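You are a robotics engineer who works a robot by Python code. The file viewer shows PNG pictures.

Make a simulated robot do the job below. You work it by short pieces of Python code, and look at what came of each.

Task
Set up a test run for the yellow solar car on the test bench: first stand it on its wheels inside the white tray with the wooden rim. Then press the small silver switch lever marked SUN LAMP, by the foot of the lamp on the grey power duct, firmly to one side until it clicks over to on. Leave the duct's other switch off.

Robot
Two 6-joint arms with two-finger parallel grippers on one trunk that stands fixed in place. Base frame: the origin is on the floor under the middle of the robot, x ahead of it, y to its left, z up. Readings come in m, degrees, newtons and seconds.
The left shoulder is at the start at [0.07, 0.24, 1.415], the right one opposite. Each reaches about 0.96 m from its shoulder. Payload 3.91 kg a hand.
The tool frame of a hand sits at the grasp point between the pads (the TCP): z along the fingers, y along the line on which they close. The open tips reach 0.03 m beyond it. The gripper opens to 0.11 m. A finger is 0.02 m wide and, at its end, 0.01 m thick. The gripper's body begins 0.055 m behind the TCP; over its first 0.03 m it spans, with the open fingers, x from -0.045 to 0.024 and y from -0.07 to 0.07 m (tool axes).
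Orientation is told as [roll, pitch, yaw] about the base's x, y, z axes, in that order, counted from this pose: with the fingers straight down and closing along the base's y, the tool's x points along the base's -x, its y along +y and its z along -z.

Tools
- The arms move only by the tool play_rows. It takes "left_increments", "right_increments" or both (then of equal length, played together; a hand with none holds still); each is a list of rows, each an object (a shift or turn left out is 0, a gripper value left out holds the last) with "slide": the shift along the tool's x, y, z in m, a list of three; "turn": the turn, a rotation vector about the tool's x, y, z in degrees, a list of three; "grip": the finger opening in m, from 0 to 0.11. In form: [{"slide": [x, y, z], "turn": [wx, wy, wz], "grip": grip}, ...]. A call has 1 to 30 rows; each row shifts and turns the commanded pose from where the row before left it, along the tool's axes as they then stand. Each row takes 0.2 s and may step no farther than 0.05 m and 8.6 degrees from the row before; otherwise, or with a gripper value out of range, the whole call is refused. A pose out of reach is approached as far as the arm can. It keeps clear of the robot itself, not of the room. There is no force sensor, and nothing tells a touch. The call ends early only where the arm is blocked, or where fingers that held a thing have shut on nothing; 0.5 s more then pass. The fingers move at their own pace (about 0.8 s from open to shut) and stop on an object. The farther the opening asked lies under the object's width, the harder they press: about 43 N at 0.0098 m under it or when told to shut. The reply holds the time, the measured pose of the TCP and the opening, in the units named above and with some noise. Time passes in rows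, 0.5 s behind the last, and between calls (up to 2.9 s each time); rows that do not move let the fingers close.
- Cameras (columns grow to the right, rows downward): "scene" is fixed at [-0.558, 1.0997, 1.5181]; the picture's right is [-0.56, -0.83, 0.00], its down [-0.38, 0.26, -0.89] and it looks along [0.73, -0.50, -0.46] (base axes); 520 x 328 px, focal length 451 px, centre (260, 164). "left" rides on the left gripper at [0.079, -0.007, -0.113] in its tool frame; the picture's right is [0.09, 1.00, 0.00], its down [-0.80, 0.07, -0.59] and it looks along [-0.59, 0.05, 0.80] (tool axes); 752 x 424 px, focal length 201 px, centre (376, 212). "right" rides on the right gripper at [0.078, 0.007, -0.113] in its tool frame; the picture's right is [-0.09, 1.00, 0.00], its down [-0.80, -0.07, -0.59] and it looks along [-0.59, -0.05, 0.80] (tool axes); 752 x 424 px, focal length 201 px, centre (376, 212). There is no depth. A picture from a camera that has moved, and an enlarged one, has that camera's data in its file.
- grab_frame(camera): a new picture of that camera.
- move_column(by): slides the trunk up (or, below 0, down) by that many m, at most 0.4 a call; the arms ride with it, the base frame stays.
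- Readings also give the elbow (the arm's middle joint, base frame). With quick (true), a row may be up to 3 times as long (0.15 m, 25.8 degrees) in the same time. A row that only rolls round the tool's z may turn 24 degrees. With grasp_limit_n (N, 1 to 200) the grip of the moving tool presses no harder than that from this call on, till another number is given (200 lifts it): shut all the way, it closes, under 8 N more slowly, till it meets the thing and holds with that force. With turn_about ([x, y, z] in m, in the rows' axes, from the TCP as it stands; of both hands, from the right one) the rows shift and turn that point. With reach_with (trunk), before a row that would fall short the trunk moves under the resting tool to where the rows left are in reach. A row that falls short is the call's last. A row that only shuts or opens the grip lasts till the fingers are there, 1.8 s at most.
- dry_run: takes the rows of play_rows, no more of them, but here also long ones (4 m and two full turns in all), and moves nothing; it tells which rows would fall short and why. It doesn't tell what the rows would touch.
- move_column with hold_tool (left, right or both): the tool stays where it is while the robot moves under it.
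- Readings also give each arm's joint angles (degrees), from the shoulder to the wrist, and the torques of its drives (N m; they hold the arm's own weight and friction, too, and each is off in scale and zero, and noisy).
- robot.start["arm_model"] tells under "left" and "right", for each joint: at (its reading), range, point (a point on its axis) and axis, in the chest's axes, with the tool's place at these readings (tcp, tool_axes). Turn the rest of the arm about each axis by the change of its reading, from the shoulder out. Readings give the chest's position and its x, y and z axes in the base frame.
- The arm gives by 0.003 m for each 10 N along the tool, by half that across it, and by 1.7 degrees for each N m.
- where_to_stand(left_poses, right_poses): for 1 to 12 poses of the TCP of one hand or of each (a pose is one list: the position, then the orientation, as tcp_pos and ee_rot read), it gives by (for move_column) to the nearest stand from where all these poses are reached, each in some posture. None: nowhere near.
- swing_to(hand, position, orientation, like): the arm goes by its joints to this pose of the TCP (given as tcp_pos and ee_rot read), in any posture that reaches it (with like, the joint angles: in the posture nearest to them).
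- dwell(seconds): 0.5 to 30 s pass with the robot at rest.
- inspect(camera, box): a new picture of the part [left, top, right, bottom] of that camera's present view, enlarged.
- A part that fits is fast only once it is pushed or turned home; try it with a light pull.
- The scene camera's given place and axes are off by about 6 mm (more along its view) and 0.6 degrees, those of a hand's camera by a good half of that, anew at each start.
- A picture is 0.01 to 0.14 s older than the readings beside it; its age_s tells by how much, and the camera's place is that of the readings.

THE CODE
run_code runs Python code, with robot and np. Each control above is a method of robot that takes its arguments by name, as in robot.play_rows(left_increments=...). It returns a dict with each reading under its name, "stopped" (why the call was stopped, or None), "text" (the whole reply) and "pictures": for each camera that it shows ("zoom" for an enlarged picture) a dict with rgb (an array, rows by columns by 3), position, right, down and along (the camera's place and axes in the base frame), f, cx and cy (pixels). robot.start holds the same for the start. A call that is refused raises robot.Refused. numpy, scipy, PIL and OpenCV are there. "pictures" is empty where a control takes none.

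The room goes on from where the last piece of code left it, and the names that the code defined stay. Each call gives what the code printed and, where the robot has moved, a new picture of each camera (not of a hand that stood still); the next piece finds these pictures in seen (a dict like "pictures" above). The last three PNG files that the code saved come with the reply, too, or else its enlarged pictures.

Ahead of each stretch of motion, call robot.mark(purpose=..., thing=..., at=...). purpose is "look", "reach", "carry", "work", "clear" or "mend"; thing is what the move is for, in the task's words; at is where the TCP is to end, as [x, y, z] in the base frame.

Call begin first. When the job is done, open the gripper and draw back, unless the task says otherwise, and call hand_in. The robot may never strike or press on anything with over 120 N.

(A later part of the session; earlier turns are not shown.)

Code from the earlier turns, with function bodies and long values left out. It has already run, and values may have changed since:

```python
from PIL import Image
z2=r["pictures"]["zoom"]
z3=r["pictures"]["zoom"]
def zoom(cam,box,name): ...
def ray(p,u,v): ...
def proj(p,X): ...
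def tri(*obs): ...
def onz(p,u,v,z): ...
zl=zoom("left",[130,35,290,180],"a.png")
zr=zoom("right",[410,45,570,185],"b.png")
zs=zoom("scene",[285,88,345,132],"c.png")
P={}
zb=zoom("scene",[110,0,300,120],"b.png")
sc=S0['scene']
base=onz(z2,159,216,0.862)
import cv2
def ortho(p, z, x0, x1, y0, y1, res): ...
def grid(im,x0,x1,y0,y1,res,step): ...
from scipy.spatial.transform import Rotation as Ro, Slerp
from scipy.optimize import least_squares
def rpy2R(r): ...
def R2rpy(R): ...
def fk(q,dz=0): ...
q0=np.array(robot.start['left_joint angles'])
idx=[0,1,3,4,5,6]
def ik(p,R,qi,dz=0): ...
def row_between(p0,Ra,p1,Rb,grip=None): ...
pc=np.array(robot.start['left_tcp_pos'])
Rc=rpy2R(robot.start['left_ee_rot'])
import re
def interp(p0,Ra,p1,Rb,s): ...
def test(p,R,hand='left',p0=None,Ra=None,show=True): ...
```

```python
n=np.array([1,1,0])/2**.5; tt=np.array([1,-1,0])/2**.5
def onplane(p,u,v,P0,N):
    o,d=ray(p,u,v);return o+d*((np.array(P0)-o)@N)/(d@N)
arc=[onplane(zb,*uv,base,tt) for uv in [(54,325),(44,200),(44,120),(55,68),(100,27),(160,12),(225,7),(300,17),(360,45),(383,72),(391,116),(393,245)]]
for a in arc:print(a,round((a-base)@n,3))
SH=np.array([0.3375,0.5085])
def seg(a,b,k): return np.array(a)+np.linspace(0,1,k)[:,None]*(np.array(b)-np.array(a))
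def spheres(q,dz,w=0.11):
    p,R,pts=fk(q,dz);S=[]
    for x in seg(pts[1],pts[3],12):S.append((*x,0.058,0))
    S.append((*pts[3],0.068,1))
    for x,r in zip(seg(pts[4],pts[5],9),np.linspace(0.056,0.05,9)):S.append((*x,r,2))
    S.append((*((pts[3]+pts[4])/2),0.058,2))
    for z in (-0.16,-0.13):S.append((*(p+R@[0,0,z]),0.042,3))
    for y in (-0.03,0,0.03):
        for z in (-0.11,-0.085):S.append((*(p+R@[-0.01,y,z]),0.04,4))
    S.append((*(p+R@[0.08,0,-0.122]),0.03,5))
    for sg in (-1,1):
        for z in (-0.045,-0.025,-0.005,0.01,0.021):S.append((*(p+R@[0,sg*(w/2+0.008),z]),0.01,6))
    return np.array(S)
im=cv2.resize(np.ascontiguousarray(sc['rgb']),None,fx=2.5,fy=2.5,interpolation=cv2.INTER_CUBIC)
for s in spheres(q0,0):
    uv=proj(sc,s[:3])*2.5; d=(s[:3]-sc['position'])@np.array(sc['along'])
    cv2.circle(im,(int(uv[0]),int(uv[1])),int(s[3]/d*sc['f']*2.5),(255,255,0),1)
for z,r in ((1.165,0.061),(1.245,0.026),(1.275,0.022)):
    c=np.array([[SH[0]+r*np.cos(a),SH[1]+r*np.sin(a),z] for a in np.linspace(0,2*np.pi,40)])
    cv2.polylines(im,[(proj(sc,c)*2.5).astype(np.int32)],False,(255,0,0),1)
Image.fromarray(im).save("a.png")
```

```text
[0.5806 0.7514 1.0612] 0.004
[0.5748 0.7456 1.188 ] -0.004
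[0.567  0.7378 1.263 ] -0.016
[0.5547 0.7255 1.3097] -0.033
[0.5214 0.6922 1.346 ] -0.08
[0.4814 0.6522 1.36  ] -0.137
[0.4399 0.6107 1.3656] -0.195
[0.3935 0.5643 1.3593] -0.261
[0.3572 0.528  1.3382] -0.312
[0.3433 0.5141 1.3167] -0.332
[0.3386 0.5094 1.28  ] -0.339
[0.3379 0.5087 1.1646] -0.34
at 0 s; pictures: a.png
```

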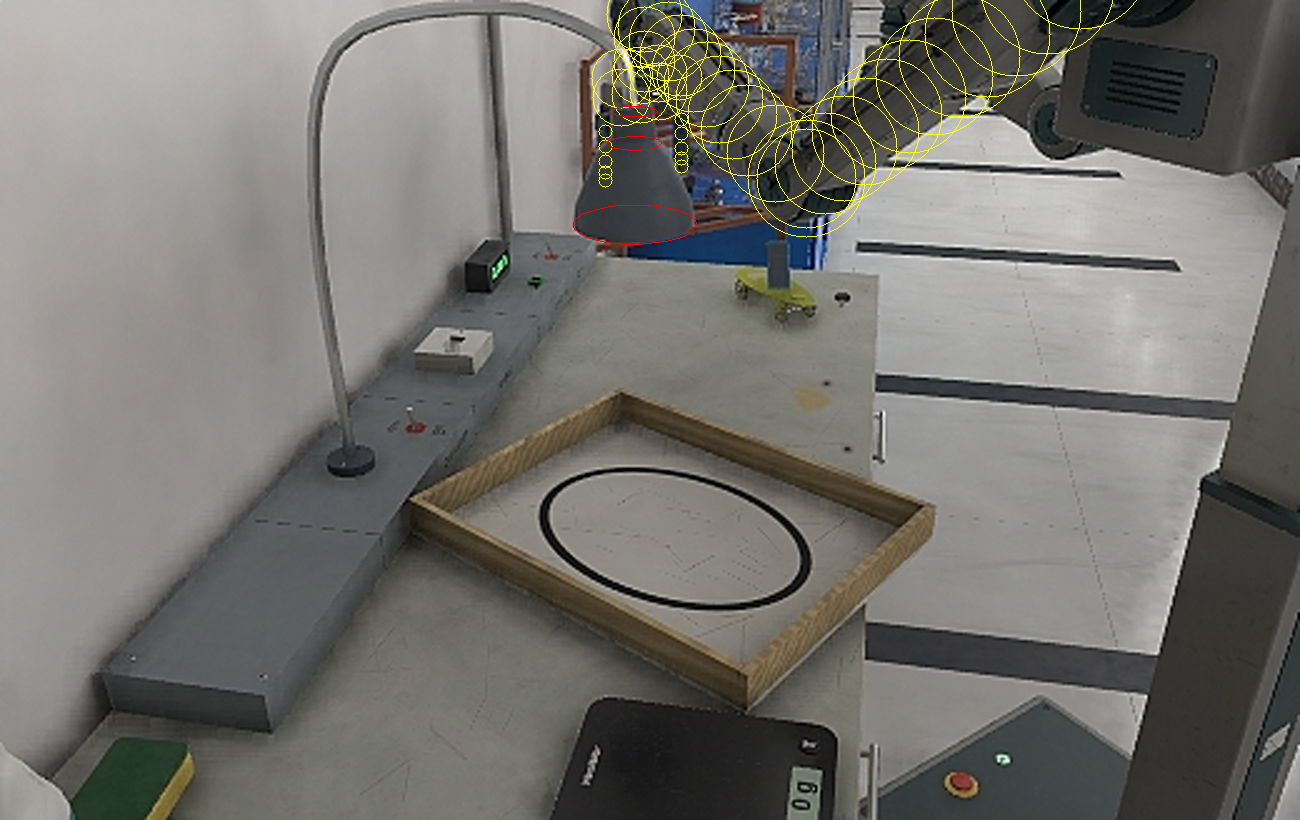

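```python
from scipy.interpolate import PchipInterpolator, CubicSpline
from scipy.spatial import cKDTree
ang=np.linspace(0,2*np.pi,48,endpoint=False)
shade=np.array([[SH[0]+r*np.cos(a),SH[1]+r*np.sin(a),z] for z,r in ((1.165,0.0),(1.165,0.02),(1.165,0.04),(1.165,0.061),(1.18,0.059),(1.2,0.053),(1.22,0.043),(1.245,0.026),(1.275,0.022)) for a in ang])
pp=[base]+arc[:-1]; pole=np.vstack([seg(a,b,20) for a,b in zip(pp,pp[1:])])
TC=np.array([[0.483,0.718,0.845],[0.578,0.372,0.845],[0.14,0.238,0.845],[0.041,0.588,0.845]])
rim=np.vstack([seg(TC[i],TC[(i+1)%4],90) for i in range(4)])
def carpts(c,yaw):
    # c: deck grip point
    pts=[[x,y,0] for x in np.linspace(-0.105,0.085,12) for y in (-0.035,0,0.035)]
    pts+=list(seg([0.016,0.004,0.07],[0,-0.028,0.07],5))+list(seg([0.016,0.004,0.07],[-0.025,0.026,0.01],6))+list(seg([0,-0.028,0.07],[-0.041,-0.006,0.01],6))
    return Ro.from_euler('z',yaw,degrees=True).apply(pts)+c
OB={'shade':cKDTree(shade),'pole':cKDTree(pole),'rim':cKDTree(rim)}
names=['upper','elbow','fore','wrist','body','cam','finger']
def clear(q,dz,w=0.11,car=None):
    S=spheres(q,dz,w);out={}
    ob=dict(OB)
    if car is not None:ob['car']=cKDTree(carpts(*car))
    for k,t in ob.items():
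        d=t.query(S[:,:3])[0]-S[:,3];i=d.argmin();out[k]=(round(float(d[i]),3),names[int(S[i,4])])
    d=0.986-S[:,:3]@n-S[:,3];out['wall']=round(float(d.min()),3)
    out['q2m']=round(float(q[1]+min(23,16.2+(q[0]-34.8)*0.33)),1)
    return out
def show(poses,dz,w=0.11,car=None,qi=None):
    q=q0 if qi is None else qi
    for ps in poses:
        q,c=ik(np.array(ps[:3]),rpy2R(ps[3:6]),q,dz)
        print(np.round(ps[:3],3),np.round(ps[3:6]),np.round(q[idx]),'' if c<1e-4 else 'FAIL',clear(q,dz,w,car))
    return q
for th in (8,12,15):
  for dz in (-0.08,-0.10,-0.12,-0.14):
    R=rpy2R([0,-th,-4]); g=np.array([0.757,-0.034,0.838])-0.018*R[:,2]
    q,c=ik(g,R,[45,-15,0,40,0,-60,0],dz); q2,c2=ik(g+[0,0.012,0.09],R,[45,-15,0,40,0,-60,0],dz)
    print(th,dz,np.round(q,1),round(c,4),clear(q,dz)['q2m'],np.round(q2,1),clear(q2,dz)['q2m'])
for dz in (0,-0.11,-0.2):
    print('dz',dz)
    show([[0.60,0.2,0.94,0,-12,5],[0.42,0.32,0.93,0,-12,16],[0.36,0.38,0.92,0,-12,16],[0.33,0.44,0.862,0,-12,16],[0.29,0.42,0.862,0,-12,16],[0.29,0.42,0.96,0,-12,16]],dz)
    show([[0.63,0.66,0.895,0,-10,45],[0.63,0.66,0.895,0,-25,45],[0.63,0.66,0.895,20,-15,45],[0.63,0.66,0.885,0,-45,60],[0.63,0.66,0.885,0,-45,90]],dz,0,([0.33,0.44,0.848],16))
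```

```text
8 -0.08 [ 58.9 -20.8   0.   14.4 -13.4 -67.5  17.6] 0.0 2.2 [ 52.4 -21.9   0.   41.1 -14.9 -87.6  12.4] 0.1
8 -0.1 [ 55.6 -21.3   0.   23.9 -14.2 -73.8  16.1] 0.0 1.7 [ 52.7 -22.2   0.   43.6 -15.1 -90.4  12. ] -0.1
8 -0.12 [ 54.2 -21.7   0.   29.6 -14.6 -78.2  15.1] 0.0 0.9 [ 53.3 -22.6   0.   45.7 -15.1 -93.   11.6] -0.3
8 -0.14 [ 53.5 -22.1   0.   33.9 -14.9 -81.8  14.4] 0.0 0.3 [ 54.  -22.8   0.   47.5 -15.2 -95.5  11.4] -0.3
12 -0.08 [ 51.6 -21.5   0.   27.6 -16.6 -69.8  16. ] 0.0 0.3 [ 48.9 -22.6   0.   46.8 -17.1 -85.9  11.3] -1.8
12 -0.1 [ 50.4 -21.9   0.   32.9 -16.9 -73.9  14.9] 0.0 -0.6 [ 49.4 -23.    0.   49.  -17.3 -88.6  10.9] -2.0
12 -0.12 [ 49.8 -22.4   0.   37.1 -17.1 -77.5  14. ] 0.0 -1.2 [ 50.1 -23.3   0.   51.  -17.4 -91.2  10.5] -2.1
12 -0.14 [ 49.6 -22.8   0.   40.6 -17.3 -80.7  13.3] 0.0 -1.8 [ 50.9 -23.6   0.   52.6 -17.4 -93.6  10.2] -2.1
15 -0.08 [ 48.2 -21.9   0.   33.3 -18.4 -69.3  15.2] 0.0 -1.3 [ 46.6 -23.1   0.   50.4 -18.6 -84.3  10.6] -3.1
15 -0.1 [ 47.4 -22.4   0.   37.8 -18.6 -72.9  14.2] 0.0 -2.1 [ 47.1 -23.5   0.   52.6 -18.8 -86.9  10.1] -3.3
15 -0.12 [ 47.  -22.9   0.   41.6 -18.8 -76.2  13.3] 0.0 -2.7 [ 47.8 -23.9   0.   54.4 -18.9 -89.5   9.7] -3.4
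15 -0.14 [ 46.9 -23.3   0.   44.7 -19.  -79.3  12.6] 0.0 -3.1 [ 48.7 -24.2   0.   56.  -18.9 -91.9   9.4] -3.4
dz 0
[0.6  0.2  0.94] [  0 -12   5] [ 18.  -6.  91.  -7. -96.   5.]  {'shade': (0.218, 'fore'), 'pole': (0.298, 'upper'), 'rim': (0.123, 'finger'), 'wall': 0.366, 'q2m': 4.8}
[0.42 0.32 0.93] [  0 -12  16] [ -8.  15. 117.  11. -97.  22.]  {'shade': (0.097, 'fore'), 'pole': (0.212, 'fore'), 'rim': (0.078, 'finger'), 'wall': 0.415, 'q2m': 17.5}
[0.36 0.38 0.92] [  0 -12  16] [-19.  32. 120.  24. -86.  31.]  {'shade': (0.049, 'fore'), 'pole': (0.174, 'fore'), 'rim': (0.045, 'finger'), 'wall': 0.415, 'q2m': 30.3}
[0.33  0.44  0.862] [  0 -12  16] [-27.  40. 111.  29. -70.  31.]  {'shade': (0.069, 'fore'), 'pole': (0.2, 'fore'), 'rim': (0.065, 'finger'), 'wall': 0.394, 'q2m': 35.5}
[0.29  0.42  0.862] [  0 -12  16] [-33.  39. 116.  26. -68.  34.]  {'shade': (0.087, 'fore'), 'pole': (0.217, 'fore'), 'rim': (0.057, 'finger'), 'wall': 0.436, 'q2m': 32.8}
[0.29 0.42 0.96] [  0 -12  16] [-38.  60. 130.  34. -69.  53.]  {'shade': (0.023, 'fore'), 'pole': (0.138, 'fore'), 'rim': (0.106, 'finger'), 'wall': 0.436, 'q2m': 52.0}
[0.63  0.66  0.895] [  0 -10  45] [ 39.  34.  35.  23. -71.  18.]  {'shade': (-0.062, 'elbow'), 'pole': (0.037, 'body'), 'rim': (0.119, 'finger'), 'car': (0.17, 'fore'), 'wall': 0.039, 'q2m': 51.2}
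[0.63  0.66  0.895] [  0 -25  45] [ 27.  34.  51.  19. -61.  28.]  {'shade': (-0.009, 'elbow'), 'pole': (0.049, 'body'), 'rim': (0.098, 'cam'), 'car': (0.132, 'fore'), 'wall': 0.055, 'q2m': 47.7}
[0.63  0.66  0.895] [ 20 -15  45] [ 42.  28.  31.  -4. -73.  30.]  {'shade': (-0.051, 'elbow'), 'pole': (0.069, 'body'), 'rim': (0.117, 'finger'), 'car': (0.164, 'fore'), 'wall': 0.042, 'q2m': 46.7}
[0.63  0.66  0.885] [  0 -45  60] [ 22.  29.  55. -11. -52.  60.]  {'shade': (0.035, 'elbow'), 'pole': (0.079, 'finger'), 'rim': (0.044, 'cam'), 'car': (0.084, 'fore'), 'wall': 0.047, 'q2m': 40.9}
[0.63  0.66  0.885] [  0 -45  90] [ 36.  24.  37. -27. -67.  86.]  {'shade': (-0.005, 'elbow'), 'pole': (0.076, 'finger'), 'rim': (0.083, 'cam'), 'car': (0.116, 'fore'), 'wall': 0.048, 'q2m': 40.4}
dz -0.11
[0.6  0.2  0.94] [  0 -12   5] [  24.   -7.  101.   -8. -112.    3.]  {'shade': (0.227, 'upper'), 'pole': (0.308, 'upper'), 'rim': (0.055, 'elbow'), 'wall': 0.366, 'q2m': 5.8}
[0.42 0.32 0.93] [  0 -12  16] [  -0.   20.  129.   19. -115.   28.]  {'shade': (0.098, 'fore'), 'pole': (0.213, 'fore'), 'rim': (0.009, 'elbow'), 'wall': 0.415, 'q2m': 25.0}
[0.36 0.38 0.92] [  0 -12  16] [-16.  47. 133.  37. -96.  45.]  {'shade': (0.046, 'fore'), 'pole': (0.174, 'fore'), 'rim': (0.045, 'finger'), 'wall': 0.415, 'q2m': 46.0}
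[0.33  0.44  0.862] [  0 -12  16] [-32.  61. 126.  40. -71.  50.]  {'shade': (0.064, 'fore'), 'pole': (0.195, 'fore'), 'rim': (0.065, 'finger'), 'wall': 0.394, 'q2m': 55.7}
[0.29  0.42  0.862] [  0 -12  16] [-40.  64. 131.  35. -68.  57.]  {'shade': (0.081, 'fore'), 'pole': (0.21, 'fore'), 'rim': (0.057, 'finger'), 'wall': 0.436, 'q2m': 55.8}
[0.29 0.42 0.96] [  0 -12  16] [-40.  90. 141.  44. -68.  80.] FAIL {'shade': (0.013, 'fore'), 'pole': (0.108, 'fore'), 'rim': (0.087, 'finger'), 'wall': 0.398, 'q2m': 81.5}
[0.63  0.66  0.895] [  0 -10  45] [ 36.  39.  54.  26. -87.  23.]  {'shade': (0.024, 'upper'), 'pole': (0.037, 'body'), 'rim': (0.119, 'finger'), 'car': (0.096, 'elbow'), 'wall': 0.039, 'q2m': 55.3}
[0.63  0.66  0.895] [  0 -25  45] [ 27.  40.  67.  23. -76.  31.]  {'shade': (0.062, 'upper'), 'pole': (0.049, 'body'), 'rim': (0.098, 'cam'), 'car': (0.091, 'fore'), 'wall': 0.055, 'q2m': 53.2}
[0.63  0.66  0.895] [ 20 -15  45] [ 39.  32.  52.  -0. -91.  27.]  {'shade': (0.032, 'upper'), 'pole': (0.069, 'body'), 'rim': (0.117, 'finger'), 'car': (0.069, 'elbow'), 'wall': 0.042, 'q2m': 49.7}
[0.63  0.66  0.885] [  0 -45  60] [ 21.  34.  72.  -4. -68.  55.]  {'shade': (0.099, 'upper'), 'pole': (0.079, 'finger'), 'rim': (0.044, 'cam'), 'car': (0.038, 'fore'), 'wall': 0.047, 'q2m': 46.1}
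[0.63  0.66  0.885] [  0 -45  90] [ 33.  28.  59. -20. -83.  77.]  {'shade': (0.074, 'upper'), 'pole': (0.076, 'finger'), 'rim': (0.083, 'cam'), 'car': (0.03, 'fore'), 'wall': 0.048, 'q2m': 43.3}
dz -0.2
[0.6  0.2  0.94] [  0 -12   5] [  31.   -7.  105.  -10. -124.    2.]  {'shade': (0.232, 'upper'), 'pole': (0.323, 'upper'), 'rim': (0.033, 'elbow'), 'wall': 0.366, 'q2m': 7.7}
[0.42 0.32 0.93] [  0 -12  16] [  10.   24.  135.   28. -130.   35.]  {'shade': (0.099, 'fore'), 'pole': (0.213, 'fore'), 'rim': (-0.005, 'elbow'), 'wall': 0.415, 'q2m': 32.5}
[0.36 0.38 0.92] [  0 -12  16] [ -9.  62. 140.  54. -98.  59.]  {'shade': (0.04, 'fore'), 'pole': (0.17, 'fore'), 'rim': (0.045, 'finger'), 'wall': 0.415, 'q2m': 64.1}
[0.33  0.44  0.862] [  0 -12  16] [-36.  90. 134.  50. -64.  72.] FAIL {'shade': (0.029, 'fore'), 'pole': (0.157, 'fore'), 'rim': (0.055, 'finger'), 'wall': 0.395, 'q2m': 82.7}
[0.29  0.42  0.862] [  0 -12  16] [-42.  90. 141.  43. -67.  80.] FAIL {'shade': (0.048, 'fore'), 'pole': (0.173, 'fore'), 'rim': (0.043, 'finger'), 'wall': 0.399, 'q2m': 81.0}
[0.29 0.42 0.96] [  0 -12  16] [-20.  90. 148.  62. -86.  78.] FAIL {'shade': (0.009, 'fore'), 'pole': (0.119, 'fore'), 'rim': (0.078, 'finger'), 'wall': 0.396, 'q2m': 88.3}
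[0.63  0.66  0.895] [  0 -10  45] [ 40.  42.  62.  28. -98.  25.]  {'shade': (0.076, 'upper'), 'pole': (0.037, 'body'), 'rim': (0.119, 'finger'), 'car': (0.049, 'elbow'), 'wall': 0.039, 'q2m': 59.6}
[0.63  0.66  0.895] [  0 -25  45] [ 30.  44.  74.  26. -87.  32.]  {'shade': (0.101, 'fore'), 'pole': (0.049, 'body'), 'rim': (0.098, 'cam'), 'car': (0.065, 'fore'), 'wall': 0.055, 'q2m': 58.4}
[0.63  0.66  0.895] [ 20 -15  45] [  42.   35.   61.    1. -102.   24.]  {'shade': (0.085, 'upper'), 'pole': (0.069, 'body'), 'rim': (0.117, 'finger'), 'car': (0.006, 'elbow'), 'wall': 0.042, 'q2m': 53.3}
[0.63  0.66  0.885] [  0 -45  60] [ 24.  39.  81.   1. -79.  52.]  {'shade': (0.135, 'fore'), 'pole': (0.079, 'finger'), 'rim': (0.044, 'cam'), 'car': (0.024, 'fore'), 'wall': 0.047, 'q2m': 51.4}
[0.63  0.66  0.885] [  0 -45  90] [ 35.  31.  69. -18. -94.  71.]  {'shade': (0.121, 'upper'), 'pole': (0.076, 'finger'), 'rim': (0.083, 'cam'), 'car': (-0.027, 'fore'), 'wall': 0.048, 'q2m': 47.0}
at 0 s; pictures: none, as the robot has not moved
```

```python
def path(wps,N,ease=True):
    W=np.array(wps,float)
    d=np.linalg.norm(np.diff(W[:,:3],axis=0),axis=1)+0.002*np.linalg.norm(np.diff(W[:,3:6],axis=0),axis=1)
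    s=np.r_[0,np.cumsum(d)]/d.sum()
    f=PchipInterpolator(s,W,axis=0)
    u=(np.arange(N)+0.5)/N
    v=np.minimum(1,np.minimum(u/0.25,(1-u)/0.35)) if ease else np.ones(N)
    return f(np.clip(np.cumsum(v)/v.sum(),0,1))
def rows_of(start,poses,grips=None):
    rows=[];p=np.array(start[:3],float);R=rpy2R(start[3:6])
    for i,ps in enumerate(poses):
        R1=rpy2R(ps[3:6]);rows.append(row_between(p,R,ps[:3],R1,None if grips is None else grips[i]));p=np.array(ps[:3]);R=R1
    return rows
DZ=-0.12
G=[0.755,-0.034,0.858,0,-6,-4]
carry=[G,[0.754,-0.028,0.89,0,-6,-4],[0.735,0.07,0.925,0,-7,0],[0.62,0.30,0.93,0,-10,12],[0.45,0.405,0.922,0,-9,16],[0.37,0.435,0.885,0,-6,16],[0.35,0.44,0.864,0,-6,16]]
q=show([G]+list(path(carry,22)),DZ,0.078)
print()
go=[carry[-1],[0.352,0.44,0.895,0,-10,16],[0.42,0.46,0.905,0,-22,18],[0.52,0.53,0.925,0,-30,32],[0.60,0.63,0.93,6,-22,45],[0.622,0.652,0.925,8,-18,45],[0.625,0.655,0.893,8,-18,45]]
q=show(path(go,18),DZ,0.11,([0.35,0.44,0.846],16),q)
```

```text
[ 0.755 -0.034  0.858] [ 0 -6 -4] [ 57. -21.  25. -13. -78.  16.]  {'shade': (0.241, 'upper'), 'pole': (0.302, 'upper'), 'rim': (0.27, 'elbow'), 'wall': 0.413, 'q2m': 1.6}
[ 0.755 -0.034  0.863] [ 0. -6. -4.] [ 56. -22.  27. -13. -79.  15.]  {'shade': (0.242, 'upper'), 'pole': (0.303, 'upper'), 'rim': (0.269, 'elbow'), 'wall': 0.413, 'q2m': 1.5}
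[ 0.755 -0.032  0.878] [ 0. -6. -4.] [ 55. -22.  31. -14. -83.  15.]  {'shade': (0.243, 'upper'), 'pole': (0.304, 'upper'), 'rim': (0.265, 'elbow'), 'wall': 0.411, 'q2m': 1.3}
[ 0.754 -0.025  0.894] [ 0. -6. -4.] [ 54. -22.  36. -14. -86.  13.]  {'shade': (0.243, 'upper'), 'pole': (0.305, 'upper'), 'rim': (0.258, 'elbow'), 'wall': 0.408, 'q2m': 0.9}
[ 0.75  -0.004  0.908] [ 0. -6. -3.] [ 52. -21.  44. -14. -91.  12.]  {'shade': (0.24, 'upper'), 'pole': (0.305, 'upper'), 'rim': (0.241, 'elbow'), 'wall': 0.395, 'q2m': 1.0}
[0.742 0.037 0.921] [ 0. -7. -1.] [ 48. -18.  54. -14. -96.   9.]  {'shade': (0.234, 'upper'), 'pole': (0.303, 'upper'), 'rim': (0.211, 'elbow'), 'wall': 0.373, 'q2m': 2.2}
[0.731 0.083 0.926] [ 0. -7.  1.] [  44.  -15.   62.  -12. -100.    8.]  {'shade': (0.227, 'upper'), 'pole': (0.301, 'upper'), 'rim': (0.178, 'elbow'), 'wall': 0.349, 'q2m': 4.2}
[0.717 0.127 0.927] [ 0. -8.  3.] [  41.  -12.   69.  -11. -103.    7.]  {'shade': (0.218, 'upper'), 'pole': (0.298, 'upper'), 'rim': (0.146, 'elbow'), 'wall': 0.33, 'q2m': 6.5}
[0.7   0.17  0.928] [ 0. -8.  5.] [  38.   -8.   76.   -8. -106.    7.]  {'shade': (0.208, 'upper'), 'pole': (0.293, 'upper'), 'rim': (0.112, 'elbow'), 'wall': 0.314, 'q2m': 9.3}
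[0.679 0.213 0.929] [ 0. -9.  8.] [  35.   -4.   82.   -5. -108.    8.]  {'shade': (0.198, 'upper'), 'pole': (0.289, 'upper'), 'rim': (0.079, 'elbow'), 'wall': 0.3, 'q2m': 12.5}
[0.656 0.253 0.93 ] [  0. -10.  10.] [  31.    1.   88.   -1. -110.    9.]  {'shade': (0.187, 'upper'), 'pole': (0.284, 'upper'), 'rim': (0.05, 'elbow'), 'wall': 0.29, 'q2m': 16.2}
[0.63  0.288 0.93 ] [  0. -10.  11.] [  28.    6.   93.    4. -112.   11.]  {'shade': (0.176, 'upper'), 'pole': (0.279, 'upper'), 'rim': (0.033, 'elbow'), 'wall': 0.284, 'q2m': 20.0}
[0.6   0.319 0.93 ] [  0. -10.  13.] [  24.   11.   99.    9. -113.   13.]  {'shade': (0.151, 'fore'), 'pole': (0.273, 'fore'), 'rim': (0.034, 'elbow'), 'wall': 0.284, 'q2m': 23.9}
[0.562 0.347 0.929] [  0. -10.  14.] [  20.   17.  105.   16. -114.   18.]  {'shade': (0.117, 'fore'), 'pole': (0.241, 'fore'), 'rim': (0.056, 'finger'), 'wall': 0.292, 'q2m': 28.3}
[0.518 0.372 0.927] [  0. -10.  15.] [  13.   25.  111.   24. -113.   23.]  {'shade': (0.082, 'fore'), 'pole': (0.209, 'fore'), 'rim': (0.055, 'elbow'), 'wall': 0.305, 'q2m': 33.7}
[0.475 0.394 0.924] [ 0. -9. 16.] [   7.   33.  116.   33. -110.   30.]  {'shade': (0.051, 'fore'), 'pole': (0.181, 'fore'), 'rim': (0.049, 'finger'), 'wall': 0.321, 'q2m': 39.8}
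[0.44 0.41 0.92] [ 0. -9. 16.] [  -0.   41.  120.   40. -105.   35.]  {'shade': (0.032, 'fore'), 'pole': (0.162, 'fore'), 'rim': (0.052, 'finger'), 'wall': 0.334, 'q2m': 45.7}
[0.41  0.422 0.91 ] [ 0. -7. 16.] [ -7.  48. 122.  45. -99.  39.]  {'shade': (0.028, 'fore'), 'pole': (0.157, 'fore'), 'rim': (0.056, 'finger'), 'wall': 0.344, 'q2m': 50.1}
[0.387 0.43  0.896] [ 0. -6. 16.] [-12.  52. 122.  47. -93.  41.]  {'shade': (0.034, 'fore'), 'pole': (0.161, 'fore'), 'rim': (0.061, 'finger'), 'wall': 0.354, 'q2m': 53.0}
[0.37  0.435 0.885] [ 0. -6. 16.] [-17.  56. 123.  48. -88.  43.]  {'shade': (0.042, 'fore'), 'pole': (0.168, 'fore'), 'rim': (0.067, 'finger'), 'wall': 0.361, 'q2m': 54.7}
[0.358 0.438 0.874] [ 0. -6. 16.] [-20.  57. 123.  48. -85.  43.]  {'shade': (0.05, 'fore'), 'pole': (0.176, 'fore'), 'rim': (0.071, 'finger'), 'wall': 0.367, 'q2m': 55.0}
[0.352 0.44  0.867] [ 0. -6. 16.] [-22.  57. 123.  47. -83.  43.]  {'shade': (0.056, 'fore'), 'pole': (0.183, 'fore'), 'rim': (0.074, 'finger'), 'wall': 0.371, 'q2m': 54.8}
[0.35  0.44  0.864] [ 0. -6. 16.] [-22.  57. 123.  47. -83.  44.]  {'shade': (0.059, 'fore'), 'pole': (0.186, 'fore'), 'rim': (0.075, 'finger'), 'wall': 0.372, 'q2m': 54.7}

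[0.35  0.44  0.869] [ 0. -6. 16.] [-23.  59. 123.  47. -82.  45.]  {'shade': (0.054, 'fore'), 'pole': (0.181, 'fore'), 'rim': (0.059, 'finger'), 'car': (-0.002, 'body'), 'wall': 0.372, 'q2m': 55.8}
[0.351 0.44  0.882] [ 0. -8. 16.] [-24.  63. 125.  49. -79.  48.]  {'shade': (0.039, 'fore'), 'pole': (0.167, 'fore'), 'rim': (0.061, 'finger'), 'car': (0.012, 'body'), 'wall': 0.374, 'q2m': 59.3}
[0.352 0.44  0.895] [  0. -10.  16.] [-26.  67. 127.  48. -75.  52.]  {'shade': (0.025, 'fore'), 'pole': (0.154, 'fore'), 'rim': (0.064, 'finger'), 'car': (0.025, 'body'), 'wall': 0.376, 'q2m': 63.3}
[0.368 0.444 0.9  ] [  0. -15.  16.] [-26.  67. 127.  45. -74.  53.]  {'shade': (0.024, 'fore'), 'pole': (0.153, 'fore'), 'rim': (0.065, 'finger'), 'car': (0.029, 'body'), 'wall': 0.367, 'q2m': 62.9}
[0.404 0.454 0.903] [  0. -20.  17.] [-20.  61. 124.  40. -75.  49.]  {'shade': (0.031, 'fore'), 'pole': (0.156, 'fore'), 'rim': (0.067, 'finger'), 'car': (0.034, 'body'), 'wall': 0.333, 'q2m': 59.1}
[0.435 0.467 0.908] [  0. -24.  19.] [-15.  57. 121.  37. -76.  47.]  {'shade': (0.034, 'fore'), 'pole': (0.156, 'fore'), 'rim': (0.072, 'finger'), 'car': (0.042, 'finger'), 'wall': 0.303, 'q2m': 57.1}
[0.463 0.484 0.914] [  0. -27.  22.] [-11.  55. 118.  35. -77.  46.]  {'shade': (0.032, 'fore'), 'pole': (0.154, 'fore'), 'rim': (0.072, 'finger'), 'car': (0.043, 'cam'), 'wall': 0.274, 'q2m': 55.9}
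[0.49  0.504 0.92 ] [  0. -29.  27.] [ -6.  52. 114.  32. -79.  46.]  {'shade': (0.032, 'fore'), 'pole': (0.154, 'fore'), 'rim': (0.053, 'finger'), 'car': (0.043, 'cam'), 'wall': 0.245, 'q2m': 54.9}
[0.515 0.525 0.924] [  0. -30.  31.] [ -1.  50. 109.  30. -80.  46.]  {'shade': (0.032, 'fore'), 'pole': (0.156, 'fore'), 'rim': (0.052, 'finger'), 'car': (0.054, 'cam'), 'wall': 0.216, 'q2m': 54.1}
[0.537 0.548 0.927] [  0. -30.  35.] [  4.  48. 104.  28. -83.  44.]  {'shade': (0.036, 'fore'), 'pole': (0.15, 'finger'), 'rim': (0.054, 'finger'), 'car': (0.075, 'cam'), 'wall': 0.188, 'q2m': 53.7}
[0.557 0.574 0.928] [  2. -28.  40.] [ 10.  45.  97.  26. -86.  43.]  {'shade': (0.041, 'fore'), 'pole': (0.122, 'finger'), 'rim': (0.058, 'finger'), 'car': (0.104, 'cam'), 'wall': 0.161, 'q2m': 53.3}
[0.577 0.602 0.929] [  4. -25.  43.] [ 17.  43.  89.  23. -90.  41.]  {'shade': (0.046, 'fore'), 'pole': (0.094, 'finger'), 'rim': (0.068, 'finger'), 'car': (0.103, 'fore'), 'wall': 0.133, 'q2m': 53.3}
[0.595 0.624 0.93 ] [  6. -23.  45.] [ 23.  41.  81.  21. -91.  37.]  {'shade': (0.051, 'fore'), 'pole': (0.069, 'finger'), 'rim': (0.081, 'finger'), 'car': (0.098, 'fore'), 'wall': 0.103, 'q2m': 53.5}
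[0.613 0.643 0.929] [  7. -20.  45.] [ 29.  39.  72.  18. -92.  32.]  {'shade': (0.054, 'fore'), 'pole': (0.048, 'finger'), 'rim': (0.095, 'finger'), 'car': (0.095, 'fore'), 'wall': 0.076, 'q2m': 53.8}
[0.622 0.652 0.924] [  8. -18.  45.] [ 33.  38.  67.  17. -92.  30.]  {'shade': (0.048, 'upper'), 'pole': (0.038, 'finger'), 'rim': (0.101, 'finger'), 'car': (0.091, 'fore'), 'wall': 0.06, 'q2m': 53.8}
[0.624 0.654 0.91 ] [  8. -18.  45.] [ 33.  38.  65.  16. -90.  29.]  {'shade': (0.05, 'upper'), 'pole': (0.036, 'finger'), 'rim': (0.095, 'finger'), 'car': (0.086, 'fore'), 'wall': 0.057, 'q2m': 53.1}
[0.625 0.655 0.898] [  8. -18.  45.] [ 32.  37.  63.  16. -88.  29.]  {'shade': (0.052, 'upper'), 'pole': (0.036, 'finger'), 'rim': (0.09, 'finger'), 'car': (0.081, 'fore'), 'wall': 0.056, 'q2m': 52.5}
[0.625 0.655 0.893] [  8. -18.  45.] [ 32.  37.  63.  15. -88.  29.]  {'shade': (0.053, 'upper'), 'pole': (0.035, 'finger'), 'rim': (0.088, 'finger'), 'car': (0.079, 'fore'), 'wall': 0.056, 'q2m': 52.3}
at 0 s; pictures: none, as the robot has not moved
```

```python
cmd=[0.725,0.24,1.1015,0,0,0]
def go_path(wps,N,grips=None,ease=True,**kw):
    global cmd,last
    poses=path([cmd]+wps,N,ease);rows=rows_of(cmd,poses,grips)
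    t=robot.dry_run(left_increments=rows)['text']
    if 'every row' not in t: print('NOT RUN',t);return None
    last=robot.play_rows(left_increments=rows,**kw);cmd=list(poses[-1])
    print(last['text'],'\ncmd',np.round(cmd,4));return last
tgt=[0.755,-0.034,0.995,0,-6,-3.5]
robot.mark(purpose="reach",thing="yellow solar car",at=[0.755,-0.034,0.858])
r=go_path([tgt],12)
```

```text
time: 3.8
left_tcp_pos: [0.753, -0.0332, 0.9955]
left_ee_rot: [0.1, -5.8, -3.3]
left_width: 0.1099
left_joint angles: [53.9, -22.2, 0.0, 34.1, -14.5, -84.2, 14.9]
left_joint torques: [28.41, -7.59, 2.07, 7.78, -0.38, -0.15, 0.43]
left_elbow: [0.3884, 0.084, 1.2091]
right_tcp_pos: [0.7249, -0.2404, 1.102]
right_ee_rot: [0.0, -0.1, 0.1]
right_width: 0.1104
right_joint angles: [47.9, 0.0, 0.0, 68.2, 0.0, -115.8, 0.0]
right_joint torques: [26.16, 0.18, -1.47, 7.07, -0.26, 0.01, 0.15]
right_elbow: [0.3861, -0.2427, 1.1538]
left joints allow a turn about the tool's z of: [180.0, -150.0]
trunk travel left (down, up): [-0.91, 0.03]
chest position: [0.0055, -0.0018, 1.4142]
chest axes: [[1.0, 0.0, -0.004], [0.0, 1.0, 0.0008], [0.004, -0.0008, 1.0]] 
cmd [ 0.755 -0.034  0.995  0.    -6.    -3.5  ]
at 4 s; pictures: scene, left
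```

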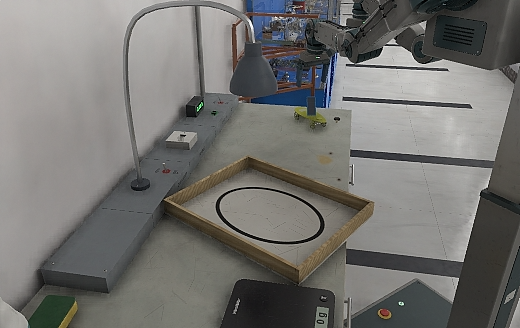

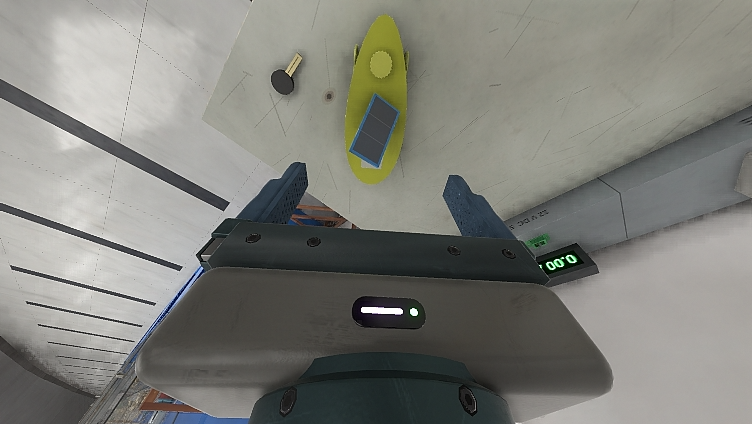

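```python
L1=seen['left']
zl1=zoom("left",[260,5,480,195],"a.png")
bx=(0.63,0.87,-0.10,0.04,0.0004)
Image.fromarray(np.hstack([grid(ortho(z,h,*bx),*bx,0.02) for z,h in ((zl1,0.8395),(zl,0.8395))])).save("b.png")
zl1b=zoom("left",[335,85,415,175],"c.png")
for k in ('gearLR','pBR','pBL','pTL','pTR','nose'):print(k,proj(zl1,P[k][0]),proj(zl1b,P[k][0]))
```

```text
gearLR [401.0314 135.7088] [405.2565 -90.3662]
pBR [383.7722 200.5807] [368.8185  46.5935]
pBL [442.1203 244.0096] [492.0049 138.2821]
pTL [391.1079 370.6234] [384.3058 405.5936]
pTR [323.1054 330.6757] [240.7365 321.2547]
nose [413.2943  23.1556] [ 431.1465 -327.9924]
at 4 s; pictures: a.png, b.png, c.png
```

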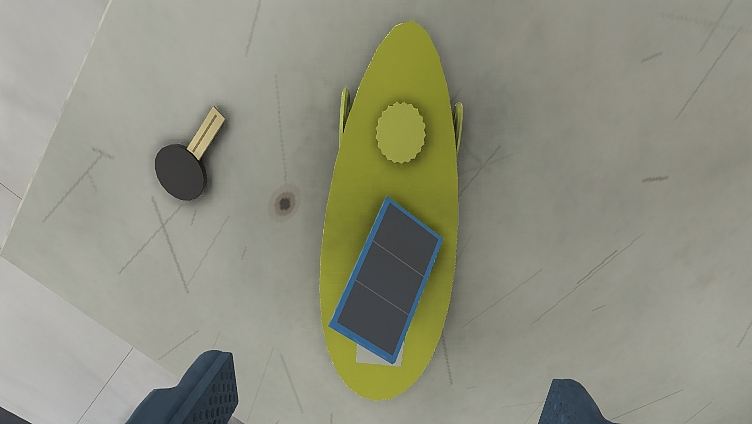

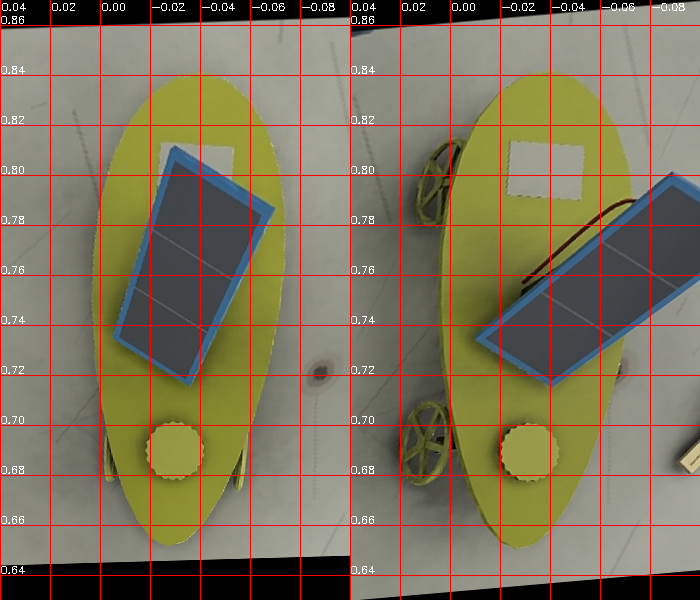

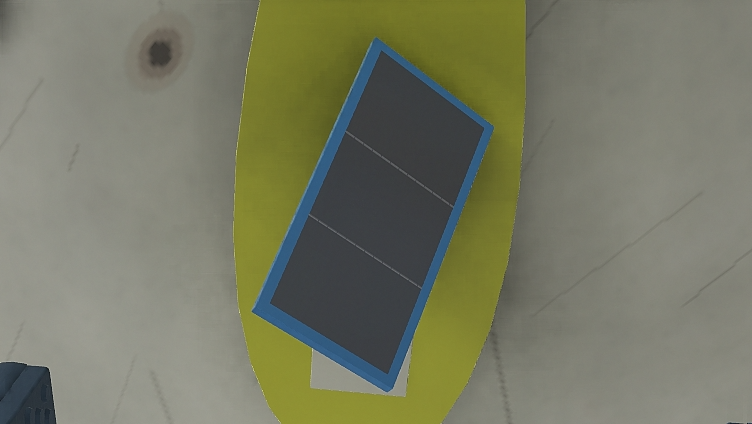

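```python
OBS={
'gear':[('l',zl,360,130),('r',zr,429,123),('s',zs,290,227),('l',zl1,400.5,132.5)],
'st1':[('l',zl,394,318),('r',zr,338,319),('s',zs,200,166)],
'st2':[('l',zl,443,324),('r',zr,388,318),('s',zs,157,176)],
'st3':[('l',zl,451,357),('r',zr,378,351),('l',zl1b,406,396.5),('s',zs,135,163)],
'st4':[('l',zl,404,350),('r',zr,330,352),('l',zl1b,310,388),('s',zs,179,154)],
'pBR':[('l',zl,363,185),('r',zr,409,182),('s',zs,268,203),('l',zl1b,377,38)],
'pBL':[('l',zl,432,228),('r',zr,455,215),('s',zs,201,204),('l',zl1b,494,127)],
'pTL':[('l',zl,341,329),('r',zr,447,327),('s',zs,196,64),('l',zl1b,392,387)],
'pTR':[('l',zl,262,286),('r',zr,397,294),('s',zs,263,64),('l',zl1b,257,308)],
'key':[('l',zl,206,156),('r',zr,172,188),('s',zs,423,226),('l',zl1,179.5,172.5)],
'spot':[('r',zr,261.5,205),('l',zl1b,160,53)],
'dash':[('l',zl,667,192),('r',zr,643,135),('l',zl1,655,179.5)],
'swbase':[('l',z3,437,224),('s',z2,292,158)],
'swtip':[('l',z3,502,239),('s',z2,279,121)],
'screwON':[('l',z3,452,132),('s',z2,348,166)],
'lampscrew':[('l',z3,714,165),('s',z2,174,197)],
}
def corr(p,e):
    M=np.array([p['right'],p['down'],p['along']]).T
    M2=M@Ro.from_rotvec(np.radians(e[3:])).as_matrix()
    return dict(p,position=np.array(p['position'])+M@e[:3],right=M2[:,0],down=M2[:,1],along=M2[:,2])
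def BA(OBS):
    keys=list(OBS);X0=[tri(*[o[1:] for o in OBS[k]])[0] for k in keys]
    sig=np.array([0.0025]*3+[0.25]*3+[0.0025]*3+[0.25]*3+[0.004,0.004,0.008]+[0.4]*3)
    ci={'l':0,'r':6,'s':12}
    def f(x):
        res=list(x[:18]);e=x[:18]*sig
        for i,k in enumerate(keys):
            X=x[18+3*i:21+3*i]
            for c,p,u,v in OBS[k]:
                dist=np.linalg.norm(X-p['position'])
                res+=list((proj(corr(p,e[ci[c]:ci[c]+6]),X)-[u,v])/np.hypot(1.2,0 if c=='s' else p['f']*0.0004/dist))
        return np.array(res)
    s=least_squares(f,np.r_[np.zeros(18),np.ravel(X0)],loss='soft_l1',x_scale='jac')
    sd=np.sqrt(np.diag(np.linalg.inv(s.jac.T@s.jac)))
    e=s.x[:18]*sig
    print('cost',s.cost,e.reshape(3,6))
    X={k:s.x[18+3*i:21+3*i] for i,k in enumerate(keys)}
    for i,k in enumerate(keys):print(k,X[k],sd[18+3*i:21+3*i])
    return {c:e[j:j+6] for c,j in ci.items()},X
E,X=BA(OBS)
```

```text
cost 7.28813539606007 [[-0.0011  0.0027 -0.0011 -0.1195  0.1267  0.0941]
 [ 0.001  -0.0013  0.0009 -0.0487  0.0813 -0.2107]
 [ 0.0006 -0.0001  0.0029 -0.1949 -0.1191 -0.0793]]
gear [ 0.6911 -0.0298  0.8433] [0.0025 0.0023 0.0025]
st1 [ 0.7937 -0.0526  0.84  ] [0.0027 0.0023 0.0027]
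st2 [ 0.7949 -0.0226  0.8404] [0.0027 0.0023 0.0026]
st3 [ 0.8162 -0.0237  0.8412] [0.0027 0.0023 0.0026]
st4 [ 0.8145 -0.0537  0.8406] [0.0027 0.0023 0.0027]
pBR [ 0.7167 -0.0353  0.8479] [0.0026 0.0022 0.0026]
pBL [ 0.7357 -0.0053  0.8474] [0.0026 0.0023 0.0025]
pTL [ 0.7747 -0.0299  0.9094] [0.0026 0.0022 0.0025]
pTR [ 0.7555 -0.0598  0.9096] [0.0026 0.0022 0.0025]
key [ 0.7169 -0.1525  0.8069] [0.0026 0.0023 0.0029]
spot [ 0.7321 -0.0965  0.8008] [0.0026 0.0022 0.0035]
dash [0.713  0.1178 0.8019] [0.0027 0.0025 0.0026]
swbase [0.6176 0.6525 0.8471] [0.0031 0.0031 0.0028]
swtip [0.6219 0.6567 0.8724] [0.003  0.0031 0.0027]
screwON [0.5874 0.6288 0.8478] [0.0031 0.003  0.0027]
lampscrew [0.5894 0.7372 0.86  ] [0.0032 0.0034 0.0028]
at 4 s; pictures: none, as the robot has not moved
```

```python
robot.mark(purpose="reach",thing="yellow solar car",at=[0.755,-0.034,0.859])
last=robot.move_column(by=-0.12);print(last['text']);cmd[2]-=0.12
zs3=zoom("scene",[283,84,343,132],"a.png")
zl2=zoom("left",[240,60,520,240],"b.png")
```

```text
time: 5.8
left_tcp_pos: [0.7527, -0.034, 0.8773]
left_ee_rot: [0.1, -6.0, -3.4]
left_width: 0.1099
left_joint angles: [53.7, -22.2, 0.0, 34.5, -14.6, -84.5, 14.8]
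left_joint torques: [28.94, -6.86, 1.88, 7.97, -0.18, 0.0, 0.59]
left_elbow: [0.3871, 0.0851, 1.0878]
right_tcp_pos: [0.7244, -0.2414, 0.9828]
right_ee_rot: [0.1, -0.1, 0.1]
right_width: 0.1104
right_joint angles: [48.0, 0.0, 0.0, 68.1, 0.0, -115.9, 0.1]
right_joint torques: [26.06, -0.48, -1.67, 6.92, -0.24, 0.01, 0.1]
right_elbow: [0.3896, -0.2403, 1.0341]
trunk travel left (down, up): [-0.79, 0.15]
chest position: [0.0041, -0.0016, 1.2952]
chest axes: [[1.0, 0.0, -0.0037], [0.0, 1.0, 0.0008], [0.0037, -0.0008, 1.0]]
at 6 s; pictures: scene, right, left, a.png, b.png
```

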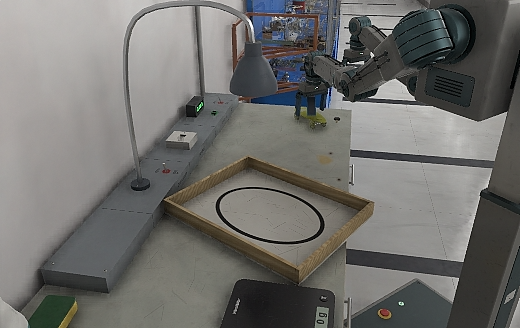

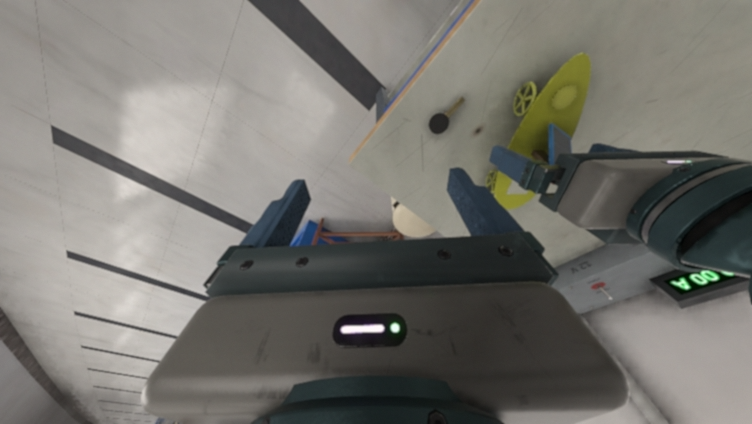

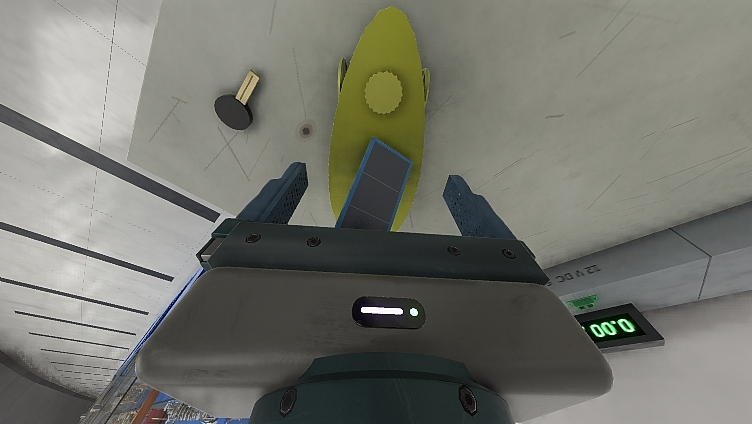

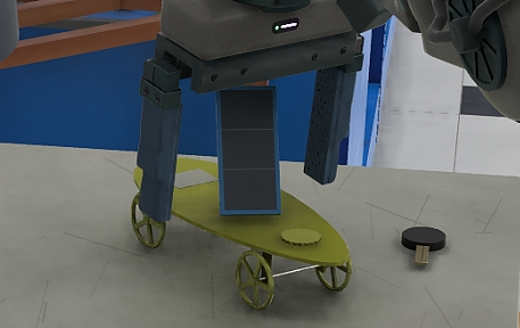

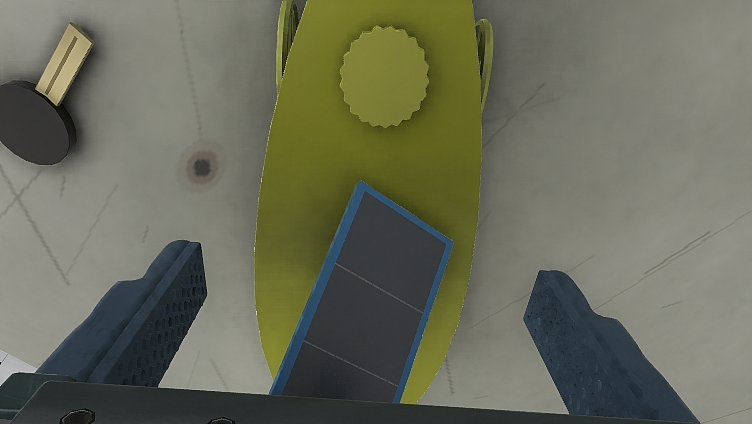

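```python
OBS['gear'].append(('l',zl2,384.5,76.5));OBS['pBR'].append(('l',zl2,362,180));OBS['pBL'].append(('l',zl2,453,241));OBS['spot'].append(('l',zl2,202,167.5))
E,X=BA(OBS)
p=np.array(last['left_tcp_pos']);R=rpy2R(last['left_ee_rot'])
cl=corr(zl2,E['l']);cs=corr(zs3,E['s'])
for y,uvs in ((-0.055,[(201,243),(207,293)]),(0.055,[(539,271),(524,319)])):
    for uv in uvs:print('tip corner tool',R.T@(onplane(cl,*uv,p+R@[0,y,0],R[:,1])-p),R.T@(onplane(cl,*uv,p+R@[0,0,0.03],R[:,2])-p))
for uv in [(304,172),(323,184)]:print('scene right tip',R.T@(onplane(cs,*uv,p+R@[0,-0.055,0],R[:,1])-p))
im=cv2.resize(np.ascontiguousarray(zs3['rgb']),None,fx=2,fy=2,interpolation=cv2.INTER_CUBIC)
for pt in [[x,y,0.03] for x in(-0.01,0.01) for y in(-0.055,0.055)]+[[x,y,-0.055] for x in(-0.024,0.024) for y in(-0.055,0.055)]:
    uv=proj(cs,p+R@pt)*2;cv2.circle(im,(int(uv[0]),int(uv[1])),3,(255,0,0),-1)
for k in('pTL','pTR','gear'):
    uv=proj(cs,X[k])*2;cv2.circle(im,(int(uv[0]),int(uv[1])),3,(0,255,0),-1);print(k,R.T@(X[k]-p))
Image.fromarray(im).save('a.png')
_=zoom("right",[470,110,620,220],"b.png")
```

```text
cost 14.57963090014826 [[-0.001   0.0026 -0.001  -0.5396 -0.1811  0.1363]
 [ 0.0017 -0.0011  0.0015 -0.2421 -0.0394 -0.1364]
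 [ 0.0003  0.0002  0.0078 -0.0862 -0.0999 -0.0119]]
gear [ 0.6931 -0.0311  0.8449] [0.0026 0.0023 0.0024]
st1 [ 0.7951 -0.0539  0.8421] [0.0028 0.0024 0.0026]
st2 [ 0.7964 -0.0239  0.8424] [0.0028 0.0024 0.0026]
st3 [ 0.8176 -0.0252  0.8433] [0.0029 0.0024 0.0026]
st4 [ 0.8157 -0.055   0.8427] [0.0029 0.0023 0.0026]
pBR [ 0.7183 -0.0365  0.8496] [0.0027 0.0023 0.0025]
pBL [ 0.7374 -0.0067  0.849 ] [0.0027 0.0023 0.0024]
pTL [ 0.7758 -0.031   0.9112] [0.0027 0.0023 0.0024]
pTR [ 0.7565 -0.0608  0.9114] [0.0027 0.0023 0.0024]
key [ 0.7183 -0.1532  0.8091] [0.0027 0.0023 0.0027]
spot [ 0.7336 -0.0974  0.8042] [0.0027 0.0023 0.0031]
dash [0.7156 0.1163 0.8029] [0.0028 0.0025 0.0026]
swbase [0.622  0.6492 0.8474] [0.0031 0.0032 0.0028]
swtip [0.6262 0.6535 0.8726] [0.003  0.0033 0.0027]
screwON [0.5919 0.6256 0.848 ] [0.003  0.0031 0.0027]
lampscrew [0.5943 0.7337 0.8597] [0.0031 0.0035 0.0028]
tip corner tool [ 0.011 -0.055  0.029] [ 0.0106 -0.0553  0.03  ]
tip corner tool [-0.007  -0.055   0.0284] [-0.0079 -0.0555  0.03  ]
tip corner tool [0.0121 0.055  0.0257] [0.0101 0.0569 0.03  ]
tip corner tool [-0.006   0.055   0.0249] [-0.009   0.0572  0.03  ]
scene right tip [-0.0061 -0.055   0.027 ]
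scene right tip [ 0.0127 -0.055   0.0266]
pTL [-0.0263  0.0044 -0.0313]
pTR [-0.0089 -0.0265 -0.0334]
gear [ 0.0627 -0.0007  0.026 ]
at 6 s; pictures: a.png, b.png
```

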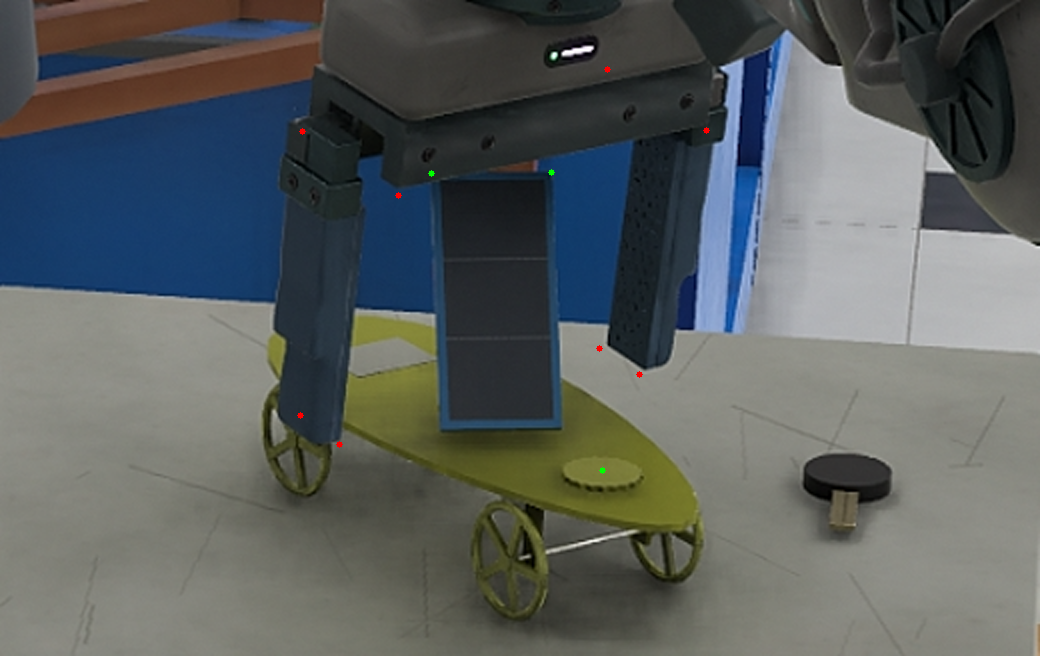

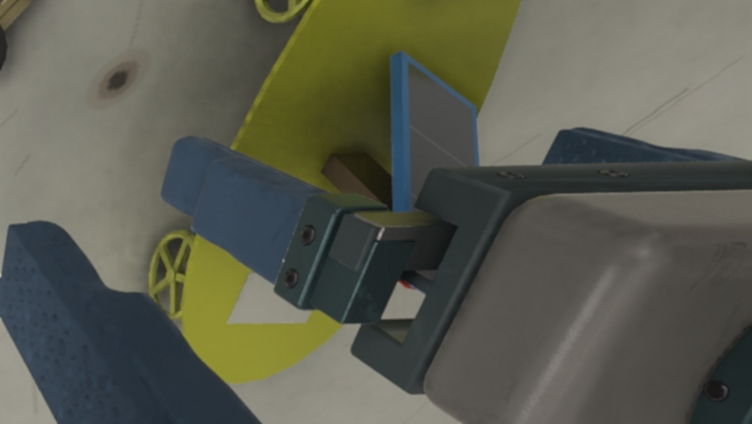

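```python
tgt=[cmd[0]+0.005,cmd[1]-0.001,cmd[2]-0.0195,0,-6,-3.5]
robot.mark(purpose="reach",thing="yellow solar car",at=tgt[:3])
poses=path([cmd,tgt],4);rows=rows_of(cmd,poses)+[{"grip":0.0}]
t=robot.dry_run(left_increments=rows)['text'];print(t)
if 'every row' in t:
    last=robot.play_rows(left_increments=rows,grasp_limit_n=30);cmd=list(poses[-1]);print(last['text'],cmd)
    zs4=zoom("scene",[283,84,343,132],"a.png")
    zl3=zoom("left",[240,60,520,240],"b.png")
    zr3=zoom("right",[470,110,620,220],"c.png")
```

```text
every row is in reach
time: 8.5
left_tcp_pos: [0.7595, -0.0345, 0.8567]
left_ee_rot: [0.0, -6.0, -3.3]
left_width: 0.0765
left_joint angles: [56.6, -21.6, 0.0, 26.2, -13.5, -78.8, 16.3]
left_joint torques: [29.21, -7.23, 1.59, 7.7, -0.35, -0.14, 0.5]
left_elbow: [0.3976, 0.088, 1.1023]
right_tcp_pos: [0.7249, -0.2391, 0.9813]
right_ee_rot: [0.1, -0.1, 0.1]
right_width: 0.1104
right_joint angles: [47.9, 0.0, 0.0, 68.1, 0.0, -115.8, 0.0]
right_joint torques: [25.82, -0.67, -2.02, 7.78, -0.29, -0.06, 0.08]
right_elbow: [0.3896, -0.2403, 1.0341]
left joints allow a turn about the tool's z of: [180.0, -150.0]
trunk travel left (down, up): [-0.79, 0.15]
chest position: [0.0046, -0.0017, 1.2952]
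chest axes: [[1.0, 0.0, -0.0042], [0.0, 1.0, 0.0008], [0.0042, -0.0008, 1.0]] [np.float64(0.76), np.float64(-0.03500000000000003), np.float64(0.8555), np.float64(0.0), np.float64(-6.0), np.float64(-3.5)]
at 9 s; pictures: scene, left, a.png, b.png, c.png
```

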